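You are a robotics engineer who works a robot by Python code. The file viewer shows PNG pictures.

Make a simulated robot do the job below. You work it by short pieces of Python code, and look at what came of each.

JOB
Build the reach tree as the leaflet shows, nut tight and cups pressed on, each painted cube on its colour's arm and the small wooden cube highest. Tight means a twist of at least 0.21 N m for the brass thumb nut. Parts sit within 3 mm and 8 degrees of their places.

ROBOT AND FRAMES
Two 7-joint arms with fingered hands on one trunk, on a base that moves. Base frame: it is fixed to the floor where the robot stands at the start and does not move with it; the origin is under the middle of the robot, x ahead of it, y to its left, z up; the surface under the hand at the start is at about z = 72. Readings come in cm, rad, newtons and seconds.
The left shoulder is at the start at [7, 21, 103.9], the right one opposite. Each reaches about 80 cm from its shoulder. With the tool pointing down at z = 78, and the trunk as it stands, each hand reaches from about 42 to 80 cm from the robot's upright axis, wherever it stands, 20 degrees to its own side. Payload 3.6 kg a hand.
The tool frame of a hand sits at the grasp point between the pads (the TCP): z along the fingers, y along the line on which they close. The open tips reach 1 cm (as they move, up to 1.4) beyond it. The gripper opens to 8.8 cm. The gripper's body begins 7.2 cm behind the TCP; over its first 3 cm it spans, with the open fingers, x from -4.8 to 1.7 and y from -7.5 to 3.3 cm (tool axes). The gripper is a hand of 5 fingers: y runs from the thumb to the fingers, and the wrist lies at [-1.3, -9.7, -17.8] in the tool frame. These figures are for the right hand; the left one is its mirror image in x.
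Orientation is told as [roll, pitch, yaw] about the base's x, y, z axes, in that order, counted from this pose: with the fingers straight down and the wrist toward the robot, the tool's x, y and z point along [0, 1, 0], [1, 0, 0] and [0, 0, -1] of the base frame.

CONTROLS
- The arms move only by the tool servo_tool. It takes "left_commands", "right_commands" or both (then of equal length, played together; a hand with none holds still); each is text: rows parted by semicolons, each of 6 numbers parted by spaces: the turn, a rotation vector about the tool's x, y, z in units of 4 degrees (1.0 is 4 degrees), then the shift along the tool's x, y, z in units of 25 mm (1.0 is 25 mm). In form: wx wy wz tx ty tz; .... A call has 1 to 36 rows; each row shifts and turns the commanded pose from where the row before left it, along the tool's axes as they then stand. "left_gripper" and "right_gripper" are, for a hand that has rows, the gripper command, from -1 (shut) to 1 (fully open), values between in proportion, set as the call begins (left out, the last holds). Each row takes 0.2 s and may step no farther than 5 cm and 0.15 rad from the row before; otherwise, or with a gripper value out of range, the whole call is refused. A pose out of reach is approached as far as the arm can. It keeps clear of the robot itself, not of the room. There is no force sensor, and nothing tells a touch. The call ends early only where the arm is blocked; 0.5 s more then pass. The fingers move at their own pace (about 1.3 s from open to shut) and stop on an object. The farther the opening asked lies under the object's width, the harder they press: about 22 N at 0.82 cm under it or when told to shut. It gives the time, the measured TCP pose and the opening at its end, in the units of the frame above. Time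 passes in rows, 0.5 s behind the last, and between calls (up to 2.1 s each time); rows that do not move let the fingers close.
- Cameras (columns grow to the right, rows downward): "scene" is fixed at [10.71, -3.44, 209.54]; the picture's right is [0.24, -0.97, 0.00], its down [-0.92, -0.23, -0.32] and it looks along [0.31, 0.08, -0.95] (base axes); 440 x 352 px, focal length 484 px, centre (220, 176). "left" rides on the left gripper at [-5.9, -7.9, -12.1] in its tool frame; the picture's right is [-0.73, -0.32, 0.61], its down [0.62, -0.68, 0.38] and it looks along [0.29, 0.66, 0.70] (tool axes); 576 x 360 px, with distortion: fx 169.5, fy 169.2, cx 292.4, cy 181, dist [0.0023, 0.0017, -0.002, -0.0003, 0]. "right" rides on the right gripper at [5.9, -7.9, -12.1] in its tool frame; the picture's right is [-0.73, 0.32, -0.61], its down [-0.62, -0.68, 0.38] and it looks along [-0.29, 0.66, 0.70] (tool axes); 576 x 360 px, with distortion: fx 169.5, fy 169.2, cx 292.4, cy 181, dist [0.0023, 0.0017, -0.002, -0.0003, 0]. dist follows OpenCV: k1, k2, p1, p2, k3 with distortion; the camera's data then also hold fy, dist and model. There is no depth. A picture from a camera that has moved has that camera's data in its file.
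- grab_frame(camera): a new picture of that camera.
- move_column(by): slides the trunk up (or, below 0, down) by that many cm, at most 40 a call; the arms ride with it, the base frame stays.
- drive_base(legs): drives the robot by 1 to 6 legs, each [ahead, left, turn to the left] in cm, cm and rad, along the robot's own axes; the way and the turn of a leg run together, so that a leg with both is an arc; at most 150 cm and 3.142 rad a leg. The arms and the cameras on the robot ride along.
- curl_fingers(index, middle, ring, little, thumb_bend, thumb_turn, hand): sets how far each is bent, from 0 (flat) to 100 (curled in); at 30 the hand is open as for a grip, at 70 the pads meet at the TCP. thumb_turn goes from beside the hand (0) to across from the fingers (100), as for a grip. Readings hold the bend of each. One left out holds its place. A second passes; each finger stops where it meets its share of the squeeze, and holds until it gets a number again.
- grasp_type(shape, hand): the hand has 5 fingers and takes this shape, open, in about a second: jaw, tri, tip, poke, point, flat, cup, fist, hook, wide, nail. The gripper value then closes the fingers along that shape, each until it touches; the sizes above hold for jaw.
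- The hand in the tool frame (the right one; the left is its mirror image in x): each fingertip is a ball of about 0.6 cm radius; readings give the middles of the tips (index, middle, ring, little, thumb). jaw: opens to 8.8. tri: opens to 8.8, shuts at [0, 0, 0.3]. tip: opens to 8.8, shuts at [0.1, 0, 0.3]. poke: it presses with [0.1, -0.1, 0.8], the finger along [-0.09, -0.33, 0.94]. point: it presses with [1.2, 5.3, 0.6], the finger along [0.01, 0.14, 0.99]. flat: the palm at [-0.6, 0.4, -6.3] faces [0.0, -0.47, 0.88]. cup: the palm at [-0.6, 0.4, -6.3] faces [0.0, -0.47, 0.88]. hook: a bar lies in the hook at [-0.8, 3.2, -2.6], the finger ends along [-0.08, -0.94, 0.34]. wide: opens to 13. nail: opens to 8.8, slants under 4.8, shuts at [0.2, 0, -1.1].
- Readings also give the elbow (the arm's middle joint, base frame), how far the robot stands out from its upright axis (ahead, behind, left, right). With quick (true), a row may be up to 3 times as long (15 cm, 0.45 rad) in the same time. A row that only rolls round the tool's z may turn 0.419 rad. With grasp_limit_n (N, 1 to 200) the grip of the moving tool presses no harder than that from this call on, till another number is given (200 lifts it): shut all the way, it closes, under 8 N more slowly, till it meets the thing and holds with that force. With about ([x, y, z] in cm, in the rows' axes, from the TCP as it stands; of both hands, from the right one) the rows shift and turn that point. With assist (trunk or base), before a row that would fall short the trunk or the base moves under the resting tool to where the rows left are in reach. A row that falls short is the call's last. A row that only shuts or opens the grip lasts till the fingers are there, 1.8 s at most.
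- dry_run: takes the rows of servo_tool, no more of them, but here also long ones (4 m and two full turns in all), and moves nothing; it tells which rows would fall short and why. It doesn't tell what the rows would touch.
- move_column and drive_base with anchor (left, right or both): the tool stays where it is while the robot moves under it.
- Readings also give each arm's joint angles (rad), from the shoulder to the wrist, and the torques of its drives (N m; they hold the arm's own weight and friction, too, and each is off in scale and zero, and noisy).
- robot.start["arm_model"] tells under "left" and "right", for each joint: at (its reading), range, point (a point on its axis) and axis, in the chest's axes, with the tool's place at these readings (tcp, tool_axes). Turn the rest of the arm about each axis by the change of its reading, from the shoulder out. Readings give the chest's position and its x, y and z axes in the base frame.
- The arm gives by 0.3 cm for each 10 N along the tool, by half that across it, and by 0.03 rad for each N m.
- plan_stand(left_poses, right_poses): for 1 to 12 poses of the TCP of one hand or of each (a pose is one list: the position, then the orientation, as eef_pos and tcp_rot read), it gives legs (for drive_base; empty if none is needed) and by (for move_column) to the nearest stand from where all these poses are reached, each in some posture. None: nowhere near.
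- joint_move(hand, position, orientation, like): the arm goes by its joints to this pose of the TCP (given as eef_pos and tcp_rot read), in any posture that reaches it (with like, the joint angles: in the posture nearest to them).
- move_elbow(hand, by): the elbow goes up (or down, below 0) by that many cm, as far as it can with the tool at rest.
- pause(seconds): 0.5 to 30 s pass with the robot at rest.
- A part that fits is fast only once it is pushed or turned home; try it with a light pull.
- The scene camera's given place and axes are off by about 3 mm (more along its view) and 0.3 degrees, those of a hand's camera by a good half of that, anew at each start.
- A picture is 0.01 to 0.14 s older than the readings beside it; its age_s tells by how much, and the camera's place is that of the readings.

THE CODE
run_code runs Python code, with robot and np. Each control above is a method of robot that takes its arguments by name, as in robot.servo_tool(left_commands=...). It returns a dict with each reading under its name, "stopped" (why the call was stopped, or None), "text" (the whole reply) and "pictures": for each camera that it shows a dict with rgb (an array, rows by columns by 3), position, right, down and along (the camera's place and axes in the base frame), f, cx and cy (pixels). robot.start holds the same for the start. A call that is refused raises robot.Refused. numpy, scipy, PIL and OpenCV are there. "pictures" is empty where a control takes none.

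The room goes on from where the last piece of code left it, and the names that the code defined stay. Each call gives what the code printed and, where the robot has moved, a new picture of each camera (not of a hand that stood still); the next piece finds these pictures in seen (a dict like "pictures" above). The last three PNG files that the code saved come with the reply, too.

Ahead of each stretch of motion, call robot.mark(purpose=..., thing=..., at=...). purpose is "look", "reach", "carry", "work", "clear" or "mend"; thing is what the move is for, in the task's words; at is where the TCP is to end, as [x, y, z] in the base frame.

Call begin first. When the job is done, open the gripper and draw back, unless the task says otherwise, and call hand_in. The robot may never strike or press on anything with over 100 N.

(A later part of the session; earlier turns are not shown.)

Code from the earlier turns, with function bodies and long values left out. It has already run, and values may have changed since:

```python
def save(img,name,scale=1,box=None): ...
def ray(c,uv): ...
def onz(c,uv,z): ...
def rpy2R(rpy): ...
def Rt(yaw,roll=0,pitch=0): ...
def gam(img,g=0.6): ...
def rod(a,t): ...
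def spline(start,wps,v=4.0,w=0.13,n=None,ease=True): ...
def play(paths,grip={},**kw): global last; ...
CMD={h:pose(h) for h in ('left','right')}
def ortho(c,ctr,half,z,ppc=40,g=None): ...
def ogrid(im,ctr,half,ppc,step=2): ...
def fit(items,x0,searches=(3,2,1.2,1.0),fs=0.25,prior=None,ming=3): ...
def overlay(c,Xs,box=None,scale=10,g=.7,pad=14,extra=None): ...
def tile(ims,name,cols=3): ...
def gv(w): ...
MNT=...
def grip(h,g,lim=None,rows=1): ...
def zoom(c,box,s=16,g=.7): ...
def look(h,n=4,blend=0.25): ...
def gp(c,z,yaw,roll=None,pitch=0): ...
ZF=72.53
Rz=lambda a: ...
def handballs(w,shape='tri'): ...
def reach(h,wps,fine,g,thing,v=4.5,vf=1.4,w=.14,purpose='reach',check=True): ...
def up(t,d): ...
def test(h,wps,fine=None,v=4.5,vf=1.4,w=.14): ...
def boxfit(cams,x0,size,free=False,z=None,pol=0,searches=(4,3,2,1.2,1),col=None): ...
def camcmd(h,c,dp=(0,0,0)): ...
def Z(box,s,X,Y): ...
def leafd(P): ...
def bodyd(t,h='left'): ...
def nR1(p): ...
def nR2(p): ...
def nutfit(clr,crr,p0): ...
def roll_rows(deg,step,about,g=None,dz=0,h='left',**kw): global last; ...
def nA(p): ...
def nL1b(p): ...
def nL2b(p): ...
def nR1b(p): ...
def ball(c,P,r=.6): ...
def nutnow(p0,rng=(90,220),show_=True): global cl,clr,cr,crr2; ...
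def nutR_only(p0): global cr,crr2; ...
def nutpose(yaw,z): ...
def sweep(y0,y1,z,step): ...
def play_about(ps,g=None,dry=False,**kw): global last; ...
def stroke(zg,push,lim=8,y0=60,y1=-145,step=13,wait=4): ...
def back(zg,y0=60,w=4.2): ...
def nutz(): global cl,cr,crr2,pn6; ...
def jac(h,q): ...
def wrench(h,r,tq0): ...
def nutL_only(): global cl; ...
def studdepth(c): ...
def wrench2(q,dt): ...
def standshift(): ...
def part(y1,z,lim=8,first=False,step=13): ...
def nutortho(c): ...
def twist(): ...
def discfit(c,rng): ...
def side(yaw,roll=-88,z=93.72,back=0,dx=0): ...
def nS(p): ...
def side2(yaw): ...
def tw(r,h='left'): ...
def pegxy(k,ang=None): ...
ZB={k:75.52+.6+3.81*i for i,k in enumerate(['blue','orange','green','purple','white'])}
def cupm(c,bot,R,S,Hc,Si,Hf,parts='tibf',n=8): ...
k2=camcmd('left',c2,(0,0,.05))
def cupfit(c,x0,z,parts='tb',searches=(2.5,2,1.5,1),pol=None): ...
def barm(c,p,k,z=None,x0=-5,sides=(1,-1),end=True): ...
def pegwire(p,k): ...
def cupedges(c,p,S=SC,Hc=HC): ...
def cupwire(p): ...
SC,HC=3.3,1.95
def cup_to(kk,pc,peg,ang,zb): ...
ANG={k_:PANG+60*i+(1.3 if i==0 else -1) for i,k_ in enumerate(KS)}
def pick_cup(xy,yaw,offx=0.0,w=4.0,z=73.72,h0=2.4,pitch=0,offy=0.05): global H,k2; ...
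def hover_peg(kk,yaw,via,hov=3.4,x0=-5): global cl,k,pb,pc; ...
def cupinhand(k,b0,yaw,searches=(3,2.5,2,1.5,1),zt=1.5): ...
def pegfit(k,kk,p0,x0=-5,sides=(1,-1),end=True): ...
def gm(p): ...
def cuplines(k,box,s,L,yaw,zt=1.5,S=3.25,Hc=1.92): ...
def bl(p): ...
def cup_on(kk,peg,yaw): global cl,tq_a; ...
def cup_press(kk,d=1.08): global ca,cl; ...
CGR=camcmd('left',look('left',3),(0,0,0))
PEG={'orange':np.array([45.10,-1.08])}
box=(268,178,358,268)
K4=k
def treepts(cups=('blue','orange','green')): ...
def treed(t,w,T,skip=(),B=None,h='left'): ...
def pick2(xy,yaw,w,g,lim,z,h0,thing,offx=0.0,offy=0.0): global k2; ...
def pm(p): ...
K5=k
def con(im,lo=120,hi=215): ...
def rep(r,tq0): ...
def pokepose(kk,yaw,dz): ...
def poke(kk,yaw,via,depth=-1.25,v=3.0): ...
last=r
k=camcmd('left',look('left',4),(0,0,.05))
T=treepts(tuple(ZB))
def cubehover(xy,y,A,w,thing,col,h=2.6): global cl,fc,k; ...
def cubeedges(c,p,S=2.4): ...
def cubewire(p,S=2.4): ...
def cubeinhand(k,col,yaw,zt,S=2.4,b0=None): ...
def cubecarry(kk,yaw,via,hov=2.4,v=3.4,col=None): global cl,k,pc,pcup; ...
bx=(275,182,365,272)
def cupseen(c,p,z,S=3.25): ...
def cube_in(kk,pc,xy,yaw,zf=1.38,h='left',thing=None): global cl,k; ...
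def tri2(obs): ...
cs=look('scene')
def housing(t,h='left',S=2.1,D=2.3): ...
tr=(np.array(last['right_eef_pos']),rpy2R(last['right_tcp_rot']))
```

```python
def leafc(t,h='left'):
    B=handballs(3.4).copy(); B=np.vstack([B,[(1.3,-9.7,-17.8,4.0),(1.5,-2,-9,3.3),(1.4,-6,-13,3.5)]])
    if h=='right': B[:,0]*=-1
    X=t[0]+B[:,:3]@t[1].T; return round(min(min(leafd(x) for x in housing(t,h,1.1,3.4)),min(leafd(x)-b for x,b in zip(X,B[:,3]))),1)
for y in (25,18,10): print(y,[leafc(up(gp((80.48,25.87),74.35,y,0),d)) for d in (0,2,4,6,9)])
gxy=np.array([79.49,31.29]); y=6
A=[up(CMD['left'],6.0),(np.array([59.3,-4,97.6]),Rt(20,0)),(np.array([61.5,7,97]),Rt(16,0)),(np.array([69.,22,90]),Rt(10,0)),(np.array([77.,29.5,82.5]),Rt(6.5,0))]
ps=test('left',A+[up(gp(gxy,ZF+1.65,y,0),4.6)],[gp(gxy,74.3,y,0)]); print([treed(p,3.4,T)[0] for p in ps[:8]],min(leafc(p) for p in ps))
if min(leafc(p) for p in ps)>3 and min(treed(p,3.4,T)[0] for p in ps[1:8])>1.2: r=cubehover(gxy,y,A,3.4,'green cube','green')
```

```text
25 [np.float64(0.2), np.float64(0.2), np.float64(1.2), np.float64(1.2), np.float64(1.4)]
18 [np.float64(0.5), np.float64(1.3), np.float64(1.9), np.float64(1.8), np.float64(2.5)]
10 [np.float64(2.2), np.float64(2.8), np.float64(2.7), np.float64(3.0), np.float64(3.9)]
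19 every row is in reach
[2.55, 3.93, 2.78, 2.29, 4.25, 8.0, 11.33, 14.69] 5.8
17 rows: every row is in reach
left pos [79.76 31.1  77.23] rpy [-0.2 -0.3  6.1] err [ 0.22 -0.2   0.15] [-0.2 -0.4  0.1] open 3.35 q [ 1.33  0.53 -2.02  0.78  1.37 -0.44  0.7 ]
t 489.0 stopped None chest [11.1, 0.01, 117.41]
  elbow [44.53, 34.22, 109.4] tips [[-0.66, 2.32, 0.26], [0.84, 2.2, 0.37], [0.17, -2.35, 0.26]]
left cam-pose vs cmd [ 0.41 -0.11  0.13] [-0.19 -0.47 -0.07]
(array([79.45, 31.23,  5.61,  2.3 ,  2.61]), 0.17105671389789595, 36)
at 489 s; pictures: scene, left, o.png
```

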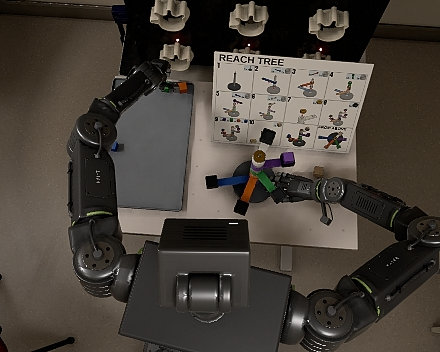

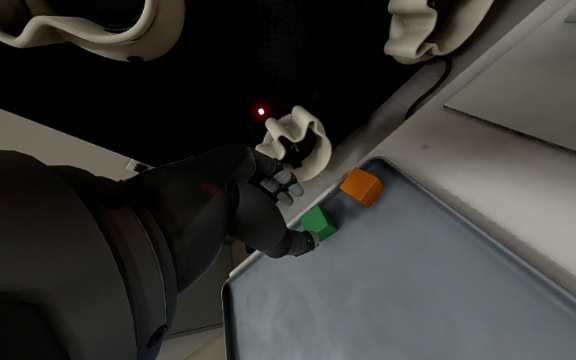

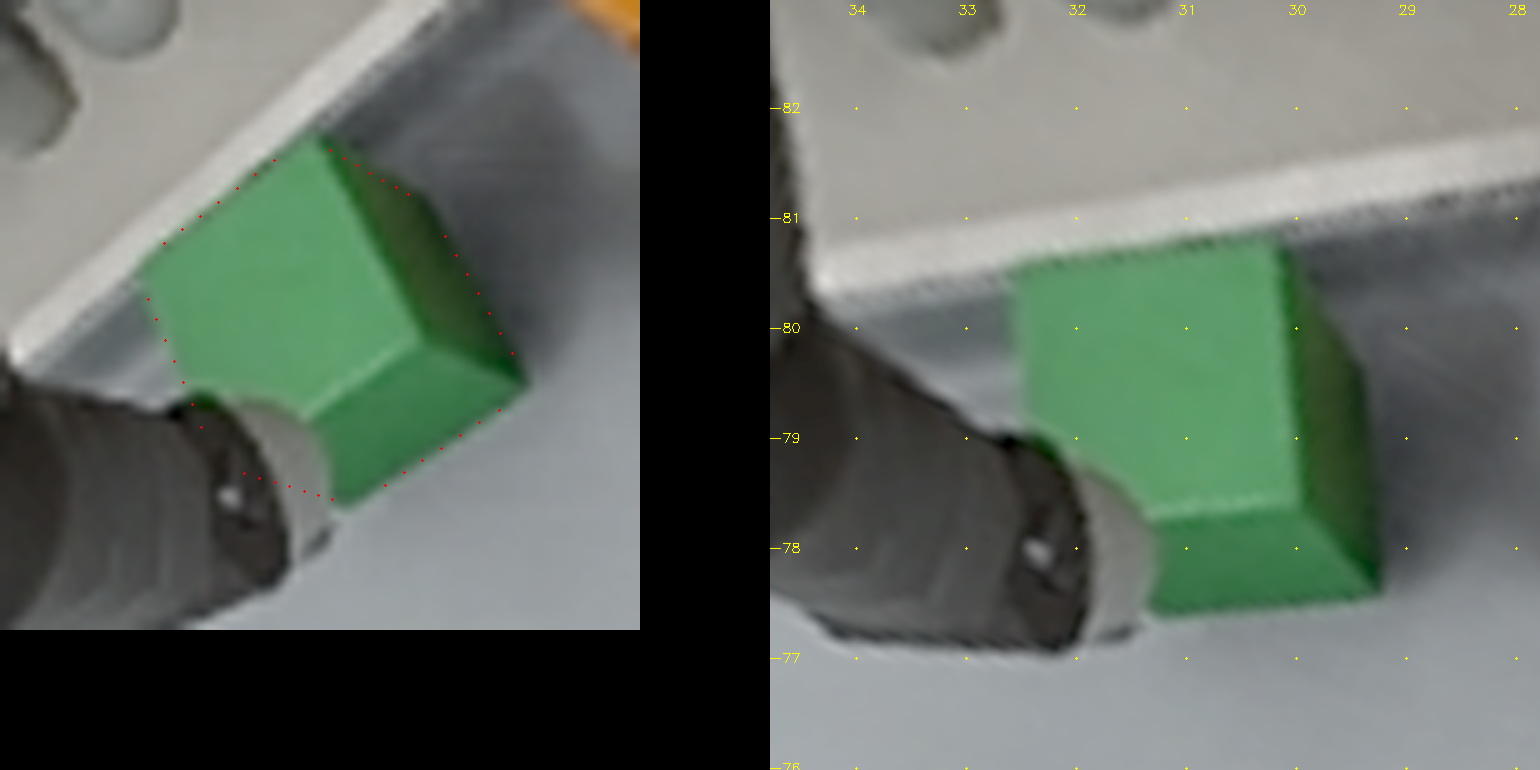

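```python
KG=k
r=pick2(np.array([79.5,31.29]),6,None,1.85,7,74.22,2.56,'green cube',offy=.03)
zt=k2['tcp'][0][2]-ZF; pa=cubeinhand(k2,'green',6,zt); save(overlay(k2,cubewire(pa),scale=12,g=.5,box=(275,182,345,252)),'o.png')
```

```text
left pos [79.73 31.17 74.49] rpy [-0.3 -0.3  6. ] err [ 0.26 -0.12 -0.03] [-0.3 -0.4 -0. ] open 3.35 q [ 1.24  0.47 -1.97  0.65  1.44 -0.4   0.58]
t 490.2 stopped None chest [11.11, 0.01, 117.42]
   [[-0.66, 2.32, 0.26], [0.84, 2.2, 0.37], [0.17, -2.35, 0.26]]
left pos [79.74 31.16 74.47] rpy [-0.2 -0.3  6. ] err [ 0.27 -0.13 -0.05] [-0.2 -0.4 -0. ] open 2.11 q [ 1.24  0.47 -1.97  0.64  1.44 -0.4   0.58]
t 491.5 stopped None chest [11.11, 0.01, 117.41]
  tips [[-0.8, 1.6, 0.42], [0.76, 1.6, 0.34], [2.07, -0.54, -5.06], [3.04, -0.67, -5.61], [-0.03, -1.68, 0.13]]
[60.0, 61.0, 98.0, 99.0, 60.0, 100.0]
left cam-pose vs cmd [ 0.39 -0.01  0.08] [-0.24 -0.37 -0.06]
cube (array([79.51, 31.27, 72.53, -2.17,  2.68,  6.  ]), 0.1170089628080834, 43) in tool [-0.01  0.03  2.04]
at 491 s; pictures: scene, left, o.png
```

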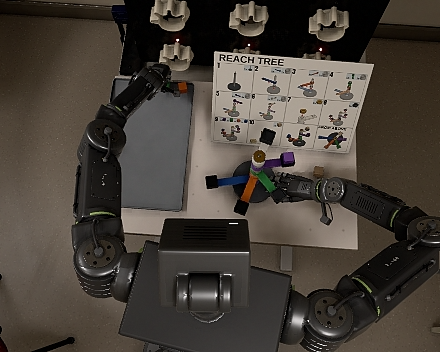

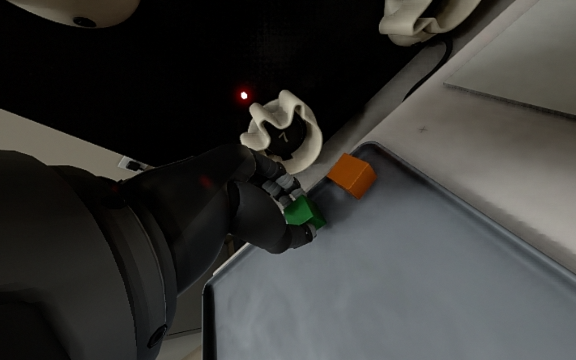

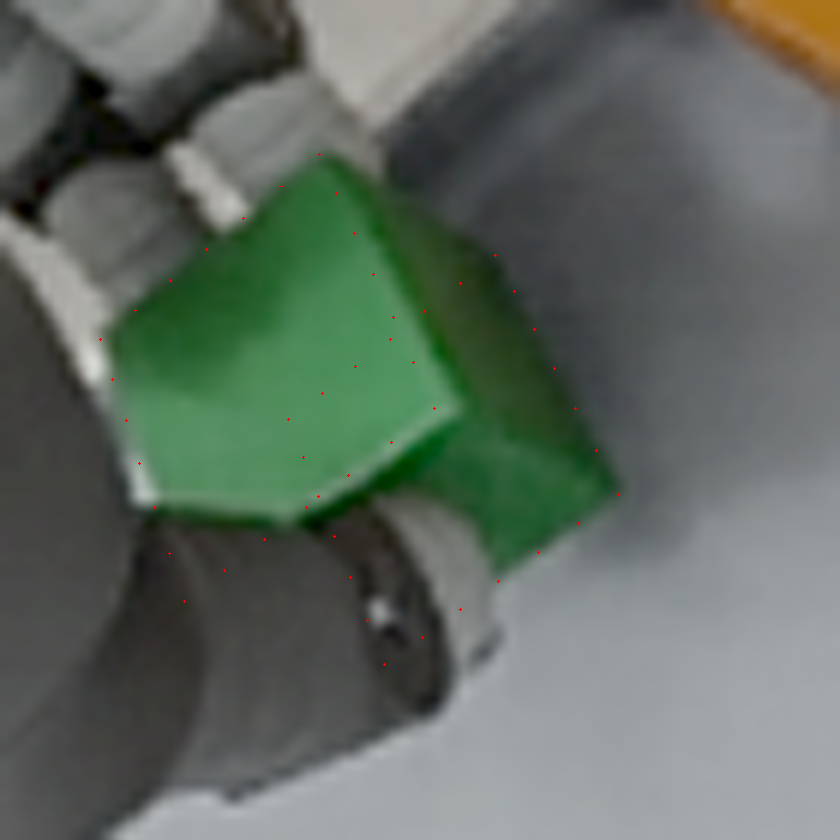

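```python
Rk=k2['tcp'][1]; H=(np.array([0.03,0.03,2.04]),Rk.T@Rz(6))
T=treepts(tuple(ZB)); cube_pts=lambda kk:np.array([[*(PEG[kk]+Rz(ANG[kk])[:2,:2]@[x,y]),ZB[kk]+3.85,20] for x in (-1.2,0,1.2) for y in (-1.2,0,1.2)]); T=np.vstack([T,cube_pts('purple')])
r=cubecarry('green',-41,[((73,29.5,79),3),((58,20,84.5),-12),((48.5,7,88),-27),((47,-3.5,89),-36)])
```

```text
[(8.53, 11), (8.72, 0), (6.8, 0), (4.66, 0), (3.25, 0), (3.26, 0), (2.5, 0), (2.68, 13), (2.54, 13)] 10.3
20 rows: every row is in reach
left pos [ 49.99 -10.08  90.22] rpy [ -0.2  -0.7 -41.3] err [ 0.19 -0.14  0.09] [-0.2 -0.3 -0.2] open 2.05 q [ 1.57  0.23 -1.88  2.06  0.74 -1.09  1.4 ]
t 497.1 stopped None chest [11.08, -0.14, 116.99]
  elbow [48.41, 25.51, 115.92] tips [[-0.62, 1.65, 0.36], [0.74, 1.59, 0.29], [0.05, -1.65, 0.31]]
left cam-pose vs cmd [ 0.11  0.09 -0.07] [-0.28 -0.22 -0.06]
cube (array([ 49.79, -10.02,  88.14,  -0.04,   3.25, -40.11]), 0.22649627319917476, 45) in tool [-0.07  0.03  2.04]
at 497 s; pictures: scene, left, o.png
```

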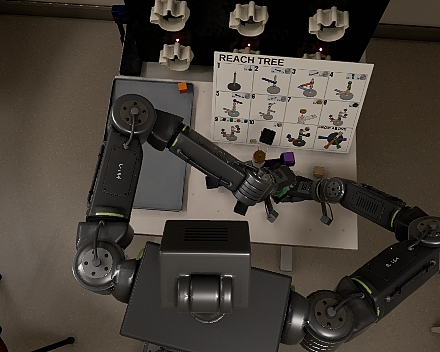

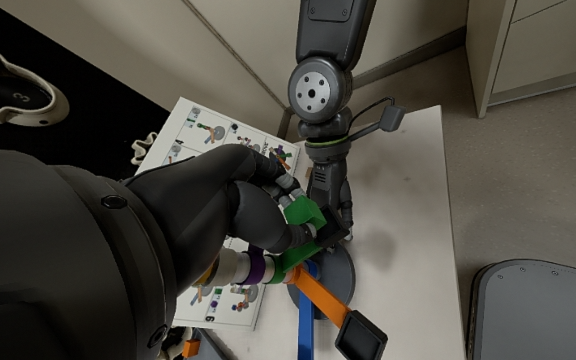

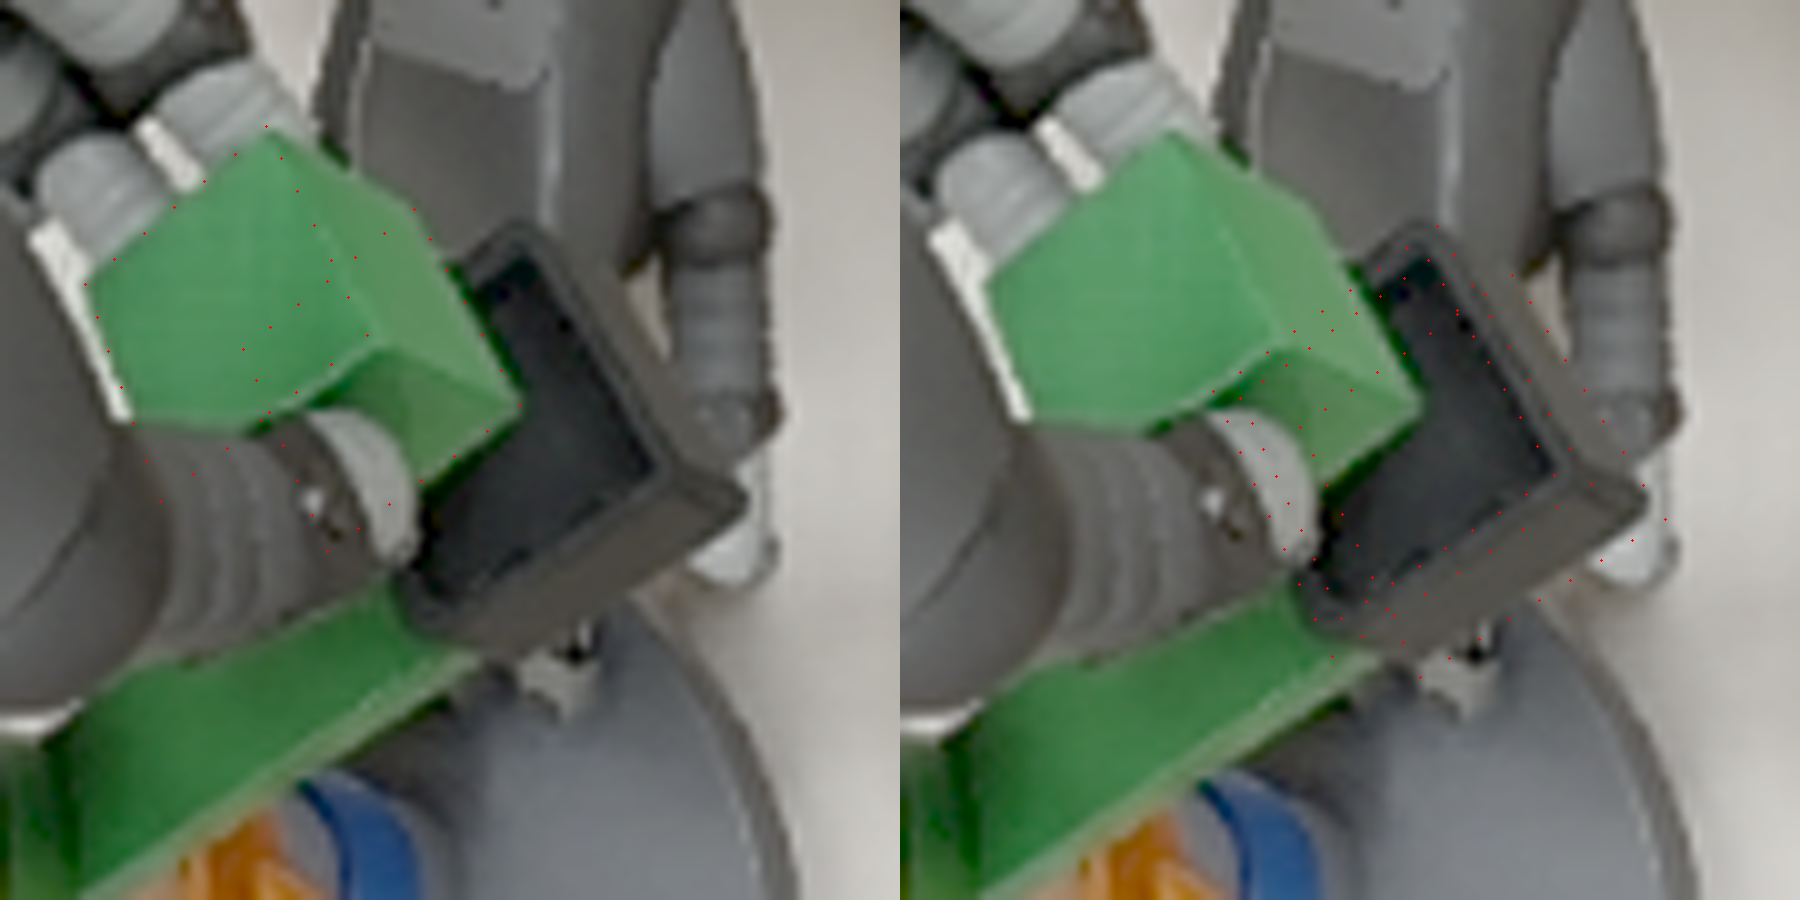

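```python
def pocket(kk,us,yaw,k_=None):
    k_=k if k_ is None else k_
    cs_=[onz(k_,Z(bx,10,*u),ZB[kk]+HC)[:2] for u in us]; c=(cs_[0]+cs_[2])/2; a=cs_[0]-cs_[1]; b=cs_[2]-cs_[1]
    print('corners',c,np.degrees(np.arctan2(a[1],a[0])).round(1),(np.degrees(np.arctan2(b[1],b[0]))-90).round(1),np.linalg.norm(a).round(2),np.linalg.norm(b).round(2))
    f=fit([(k_,lambda p:cupseen(k_,p,ZB[kk]))],[*c,yaw],(2,1.5,1),fs=.4,ming=1.0); print('fit',f[:3]); return c,f[0]
c,fp=pocket('green',((522,250),(660,468),(432,608)),-41)
pcl=cuplines(k,bx,10,{'ft':[(88,285),(265,132)],'sb':[(412,210),(524,400)],'nb':[(520,412),(425,485)],'st':[(278,150),(380,335)],'nt':[(372,348),(250,428)]},-41,zt=2.04,S=2.4,Hc=2.4)
```

```text
corners [ 49.98 -10.03] -39.1 -43.2 2.87 2.89
fit (array([ 49.83, -10.03, -40.27]), 0.31877071947697994, 43)
cup [ 49.77 -10.    88.14   0.69   1.98 -39.17] in tool [-0.06 -0.    2.04] tilt in tool [ 1.95 -0.78 -0.02] res [ 0.1  0.1 -0.   0.3  0.1  0.2 -0.4  0.2  0.6 -0.7  0.   0.1]
at 497 s; pictures: none, as the robot has not moved
```

```python
pc=np.array([49.78,-10.01,88.14,.3,2.4,-39.7]); e0=last['left_eef_pos'][2]-CMD['left'][0][2]
r=cube_in('green',pc,(49.88,-10.03),-40.7); ka=k
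pa=cubeinhand(k,'green',-40.7,2.04); d=k['tcp'][1].T@(pa[:3]-k['tcp'][0])
if r['left_eef_pos'][2]-CMD['left'][0][2]<0.27 and np.linalg.norm(d[:2]-[-.07,.03])<.15:
    robot.mark(purpose='clear',thing='green cube',at=[round(float(v),1) for v in CMD['left'][0]])
    r=grip('left',gv(3.4)); k=camcmd('left',look('left',3),(0,0,.05))
tile([zoom(ka,box,10,.5),zoom(k,box,10,.5)],'o.png',2)
```

```text
left pos [50.02 -9.99 87.26] rpy [  0.8  -2.  -42.2] err [ 0.17 -0.04  0.15] [-0.1 -0.3 -0.1] open 2.15 q [ 1.5   0.22 -1.92  2.04  0.62 -1.08  1.41]
t 498.6 stopped None chest [11.07, -0.12, 117.0]
   [[-0.62, 1.65, 0.36], [0.68, 1.53, 0.28], [-0.13, -1.68, 0.19]] [10.39, 0.35, 5.46, 0.3, -0.25, 0.2, -0.01] ez 0.15 was 0.09
left cam-pose vs cmd [0.15 0.14 0.19] [-0.24 -0.15  0.01]
cube (array([ 50.05, -10.14,  85.12,  -2.38,  -1.85, -41.91]), 0.17227459042515242, 45) in tool [-0.02  0.21  2.05]
at 499 s; pictures: scene, left, o.png
```

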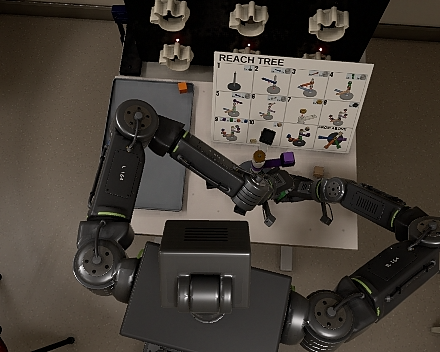

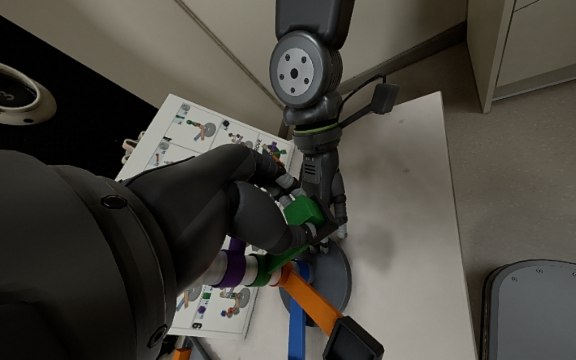

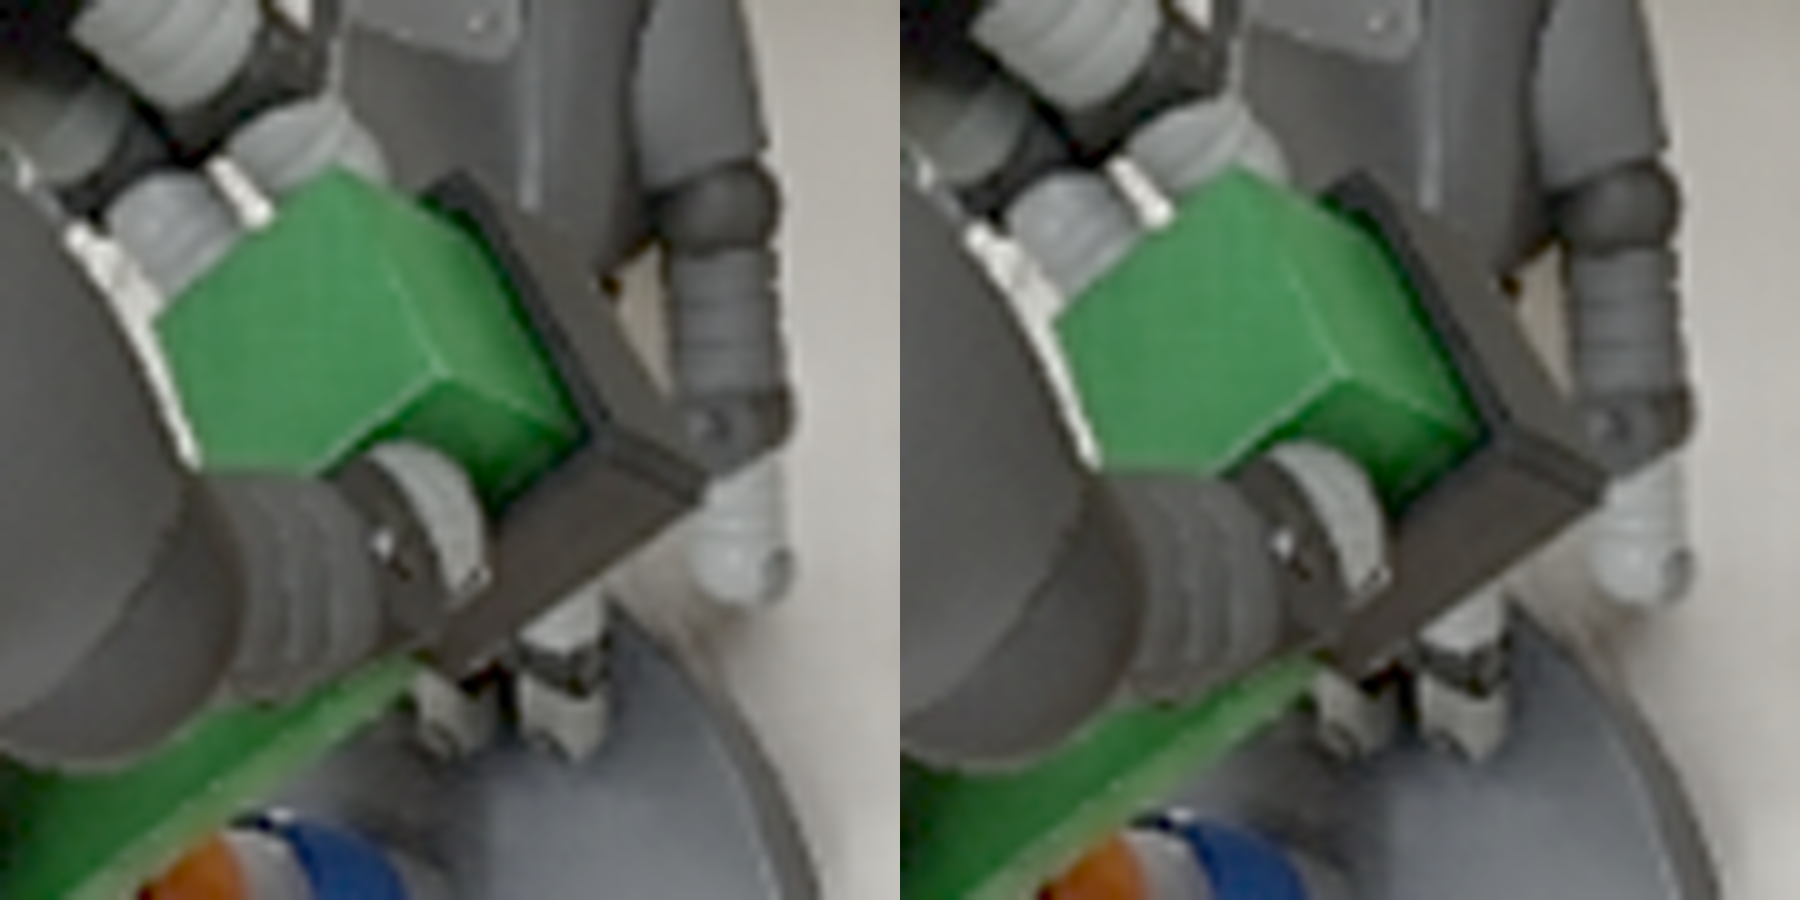

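```python
robot.mark(purpose='clear',thing='green cube',at=[round(float(v),1) for v in CMD['left'][0]])
r=grip('left',gv(3.4)); KGC=camcmd('left',look('left',3),(0,0,.05))
ctr=(80.5,25.5)
tile([zoom(KGC,box,10,.5),ogrid(ortho(KG,ctr,3.5,74.93,125,.6),ctr,3.5,125,1)],'o.png',2)
f,its=boxfit([KG,k2],(80.48,25.87,24.7),(2.4,2.4),col='orange',pol=-1); print(f[:3])
def opose(xy,z,yaw,pit):
    R=Rt(yaw,0); a=R[:,1]; R=rod(a,np.radians(pit))@R; return np.r_[xy,z]-R@np.array([0,.03,.3]),R
for y in (25,20,15,10):
    for pit in (0,-6,-10,6):
        t=opose((80.48,25.87),74.25,y,pit); print(y,pit,[float(leafc(up(t,d))) for d in (0,2.6,5)],(t[0]+t[1]@MNT['left'][0]))
```

```text
left pos [49.97 -9.95 87.01] rpy [  0.8  -2.  -42.2] err [ 0.12 -0.   -0.1 ] [-0.1 -0.3 -0.1] open 3.53 q [ 1.49  0.22 -1.92  2.04  0.62 -1.08  1.41]
t 500.0 stopped None chest [11.08, -0.12, 116.99]
  tips [[-0.83, 2.2, 0.27], [0.73, 2.27, 0.35], [2.05, -0.61, -4.72], [3.09, -0.73, -5.31], [-0.04, -2.26, 0.13]]
left cam-pose vs cmd [ 0.17  0.07 -0.06] [-0.14 -0.17 -0.05]
(array([80.51, 25.84, 24.12]), 0.1809739338374216, 80)
25 0 [0.2, 0.5, 1.5] [75.79 17.17 86.65]
25 -6 [1.0, 1.6, 2.3] [75.22 18.38 87.2 ]
25 -10 [2.1, 2.7, 3.2] [74.84 19.2  87.49]
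25 6 [0.1, 0.0, 0.9] [76.32 16.03 85.97]
20 0 [0.1, 1.3, 1.6] [75.05 17.61 86.65]
20 -6 [1.8, 2.6, 2.8] [74.59 18.86 87.2 ]
20 -10 [2.9, 3.6, 3.7] [74.28 19.72 87.49]
20 6 [0.1, 0.6, 1.0] [75.48 16.43 85.97]
15 0 [1.1, 2.2, 2.1] [74.35 18.12 86.65]
15 -6 [2.7, 3.4, 3.4] [74.  19.4 87.2]
15 -10 [3.9, 4.3, 4.4] [73.77 20.29 87.49]
15 6 [0.1, 1.4, 0.9] [74.67 16.9  85.97]
10 0 [2.2, 2.7, 2.8] [73.69 18.68 86.65]
10 -6 [3.7, 4.0, 4.2] [73.46 19.99 87.2 ]
10 -10 [4.8, 4.9, 5.1] [73.31 20.89 87.49]
10 6 [0.9, 1.7, 1.5] [73.91 17.44 85.97]
at 500 s; pictures: scene, left, o.png
```

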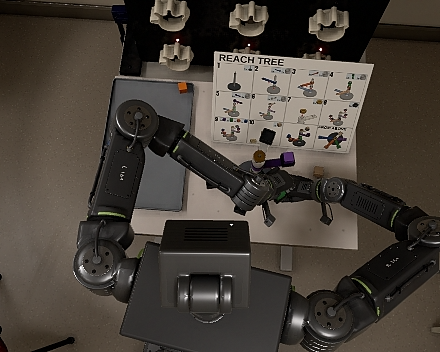

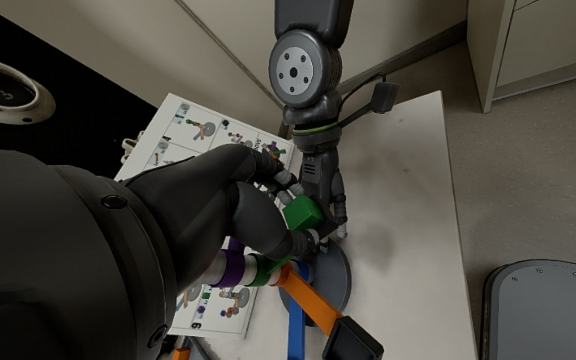

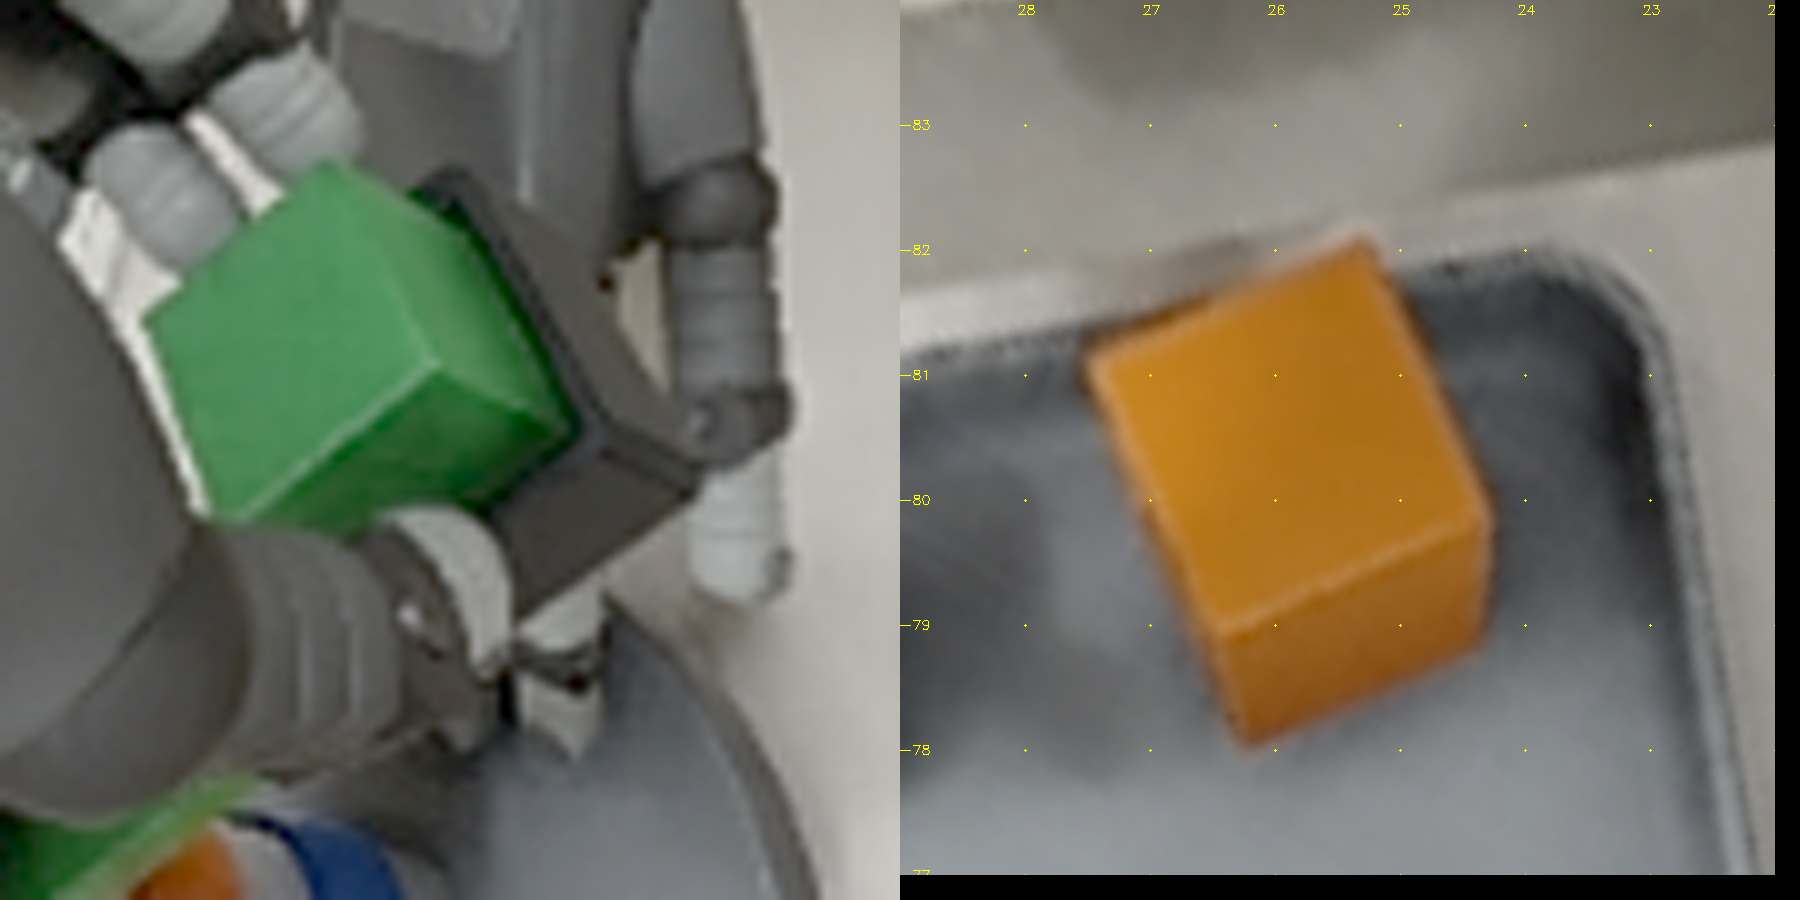

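```python
T=np.vstack([T,cube_pts('green')]); oxy=np.array([80.5,25.85]); to=opose(oxy,74.27,17,-8)
A=[up(CMD['left'],3.4),(np.array([47.3,-3,90.3]),Rt(-36,0)),(np.array([49.,8,89]),Rt(-27,0)),opose((60,23,86),86,-10,-3) if False else opose((60,23),86,-10,-3),opose((73,28),82,8,-8),up(opose(oxy+[-.6,.6],74.27,16,-8),5.0)]
ps=test('left',A,[up(to,2.6),to]); dl=[float(leafc(p)) for p in ps]; dt=[treed(p,3.4,T)[0] for p in ps[:9]]; print(dl,dt)
if min(dl)>2.5 and min(dt[1:])>1.0:
    r=reach('left',A,[up(to,2.6)],None,'orange cube',vf=1.5)
    cl=look('left'); k=camcmd('left',cl,(0,0,.05)); KOR=k
    f,its=boxfit([k],(*oxy,24),(2.4,2.4),col='orange',pol=-1); print(f[:3]); cs=look('scene')
    tile([ogrid(ortho(k,oxy,3.5,74.93,110,.6),oxy,3.5,110,1),zoom(cs,(140,30,240,130),8,.6)],'o.png',2)
```

```text
19 every row is in reach
[22.2, 23.1, 23.4, 21.9, 20.4, 17.8, 14.8, 12.6, 11.3, 10.5, 10.1, 11.4, 10.8, 6.2, 4.5, 4.0, 3.6, 3.2, 2.9] [1.47, 2.1, 2.75, 3.12, 5.63, 8.75, 9.63, 11.03, 13.48]
17 rows: every row is in reach
left pos [80.74 25.7  77.11] rpy [-8.4 -0.1 17.2] err [ 0.28 -0.18 -0.06] [-0.4 -0.2  0.2] open 3.39 q [ 1.34  0.47 -2.01  0.83  1.19 -0.5   1.15]
t 504.9 stopped None chest [10.97, -0.07, 116.86]
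  elbow [45.19, 32.7, 109.25] tips [[-0.83, 2.2, 0.27], [0.73, 2.27, 0.35], [0.0, -2.4, 0.32]]
left cam-pose vs cmd [ 0.26  0.12 -0.05] [-0.3  -0.22  0.1 ]
(array([80.53, 25.82, 24.38]), 0.17066546770039157, 29)
at 505 s; pictures: scene, left, o.png
```

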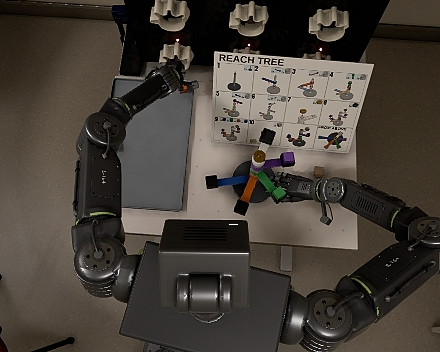

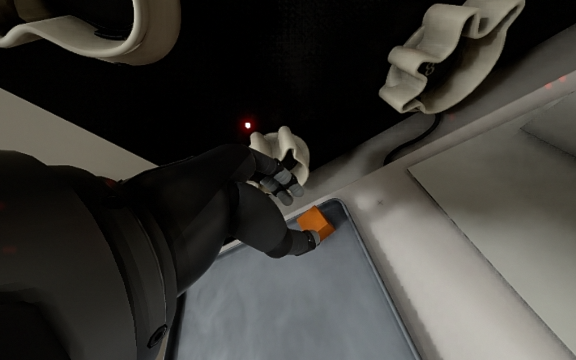

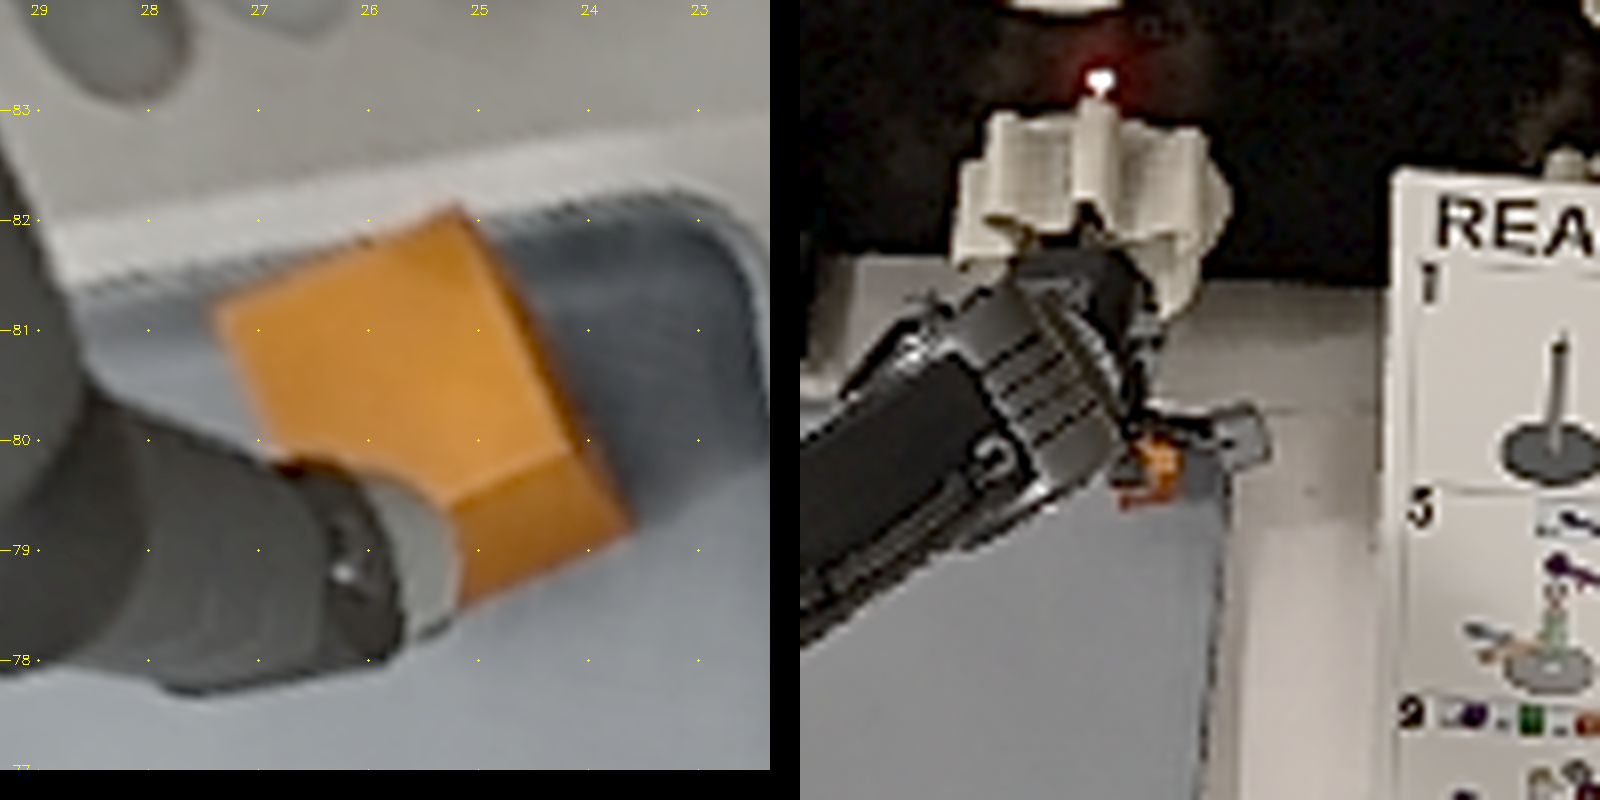

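```python
to=opose((80.53,25.82),74.27,22,-8); print(leafc(to))
robot.mark(purpose='reach',thing='orange cube',at=[round(float(v),1) for v in to[0]])
r=play({'left':spline(CMD['left'],[up(to,.9)],v=.9,w=.05,ease=False)+[up(to,.35),to]}); print([r['left_fingertips'][i] for i in (0,1,4)])
if r['left_eef_pos'][2]-to[0][2]<0.3:
    r=grip('left',gv(1.85),7); k2=camcmd('left',look('left',3),(0,0,.05))
    zt=k2['tcp'][0][2]-ZF; pa=cubeinhand(k2,'orange',23,zt); save(overlay(k2,cubewire(pa),scale=12,g=.5,box=(275,182,345,252)),'o.png')
```

```text
1.9
left pos [80.62 25.67 74.77] rpy [-8.5  0.1 21.9] err [ 0.13 -0.18  0.2 ] [-0.5 -0.1 -0.1] open 3.39 q [ 1.27  0.4  -2.    0.72  1.15 -0.5   1.24]
t 506.1 stopped None chest [10.97, -0.09, 116.86]
[[-0.83, 2.2, 0.27], [0.73, 2.27, 0.35], [0.0, -2.4, 0.32]]
left pos [80.62 25.7  74.76] rpy [-8.5  0.  21.9] err [ 0.13 -0.15  0.19] [-0.4 -0.2 -0.1] open 2.32 q [ 1.27  0.4  -2.    0.72  1.15 -0.5   1.24]
t 507.6 stopped None chest [10.97, -0.08, 116.86]
  tips [[-0.72, 1.71, 0.24], [0.69, 1.82, 0.26], [2.09, -0.53, -5.11], [3.01, -0.72, -5.64], [0.01, -1.61, 0.15]]
left cam-pose vs cmd [0.35 0.03 0.11] [-0.53 -0.21 -0.24]
cube (array([80.57, 25.92, 72.53, -1.77,  1.78, 21.81]), 0.13553291235206055, 45) in tool [0.35 0.1  2.06]
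at 508 s; pictures: scene, left, o.png
```

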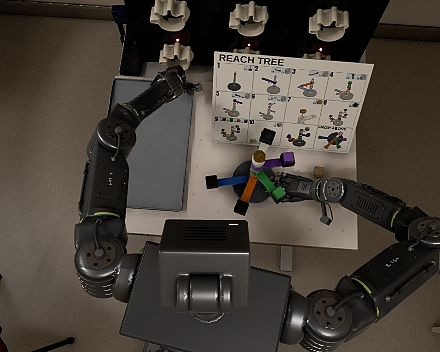

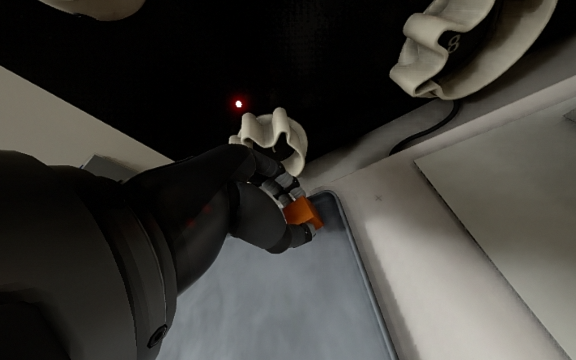

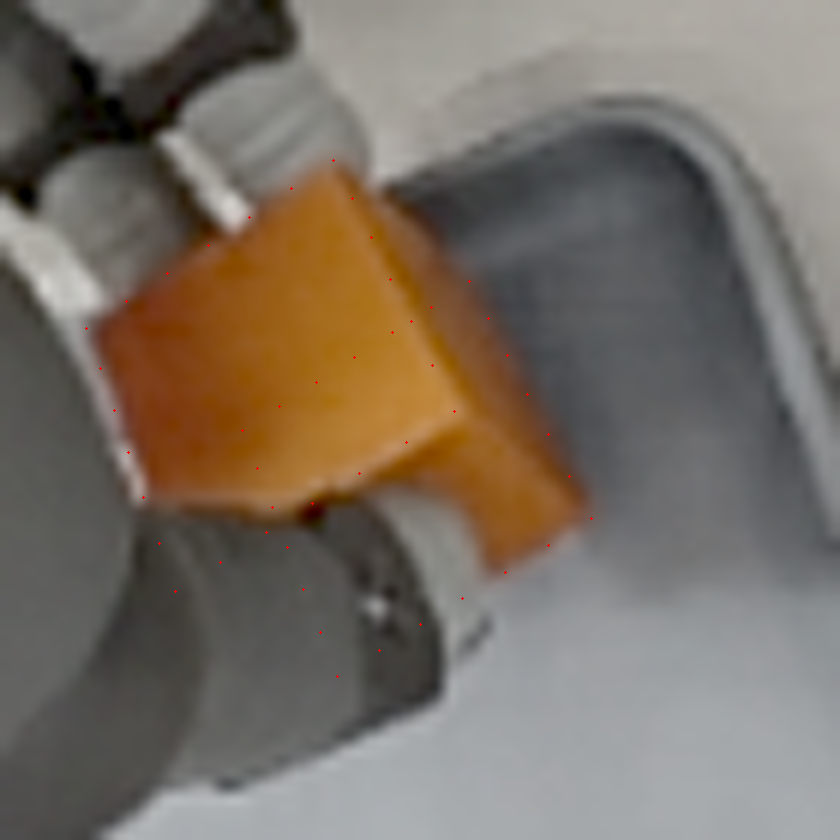

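```python
t0=CMD['left']; t1=(t0[0]+[-1.2,.8,2.2],t0[1]); robot.mark(purpose='carry',thing='orange cube',at=[round(float(v),1) for v in t1[0]])
r=play({'left':[up(t0,.6),(t0[0]+[-.4,.3,1.4],t0[1]),t1]}); print([r['left_fingertips'][i] for i in (0,1,4)])
ka=camcmd('left',look('left',3),(0,0,.05)); pa=cubeinhand(ka,'orange',22,zt); tile([zoom(k2,box,10,.5),zoom(ka,box,10,.5)],'o.png',2)
```

```text
left pos [79.56 26.56 76.89] rpy [-8.4 -0.2 21.9] err [ 0.27 -0.09  0.12] [-0.3 -0.4 -0.1] open 2.32 q [ 1.36  0.5  -2.06  0.93  1.06 -0.54  1.4 ]
t 508.9 stopped None chest [10.97, -0.08, 116.83]
[[-0.72, 1.71, 0.24], [0.69, 1.82, 0.26], [0.01, -1.61, 0.15]]
left cam-pose vs cmd [ 0.41 -0.03  0.08] [-0.35 -0.38  0.03]
cube (array([79.35, 26.73, 74.73, -1.49,  2.13, 22.62]), 0.09797707355538578, 45) in tool [0.36 0.08 2.06]
at 509 s; pictures: scene, left, o.png
```

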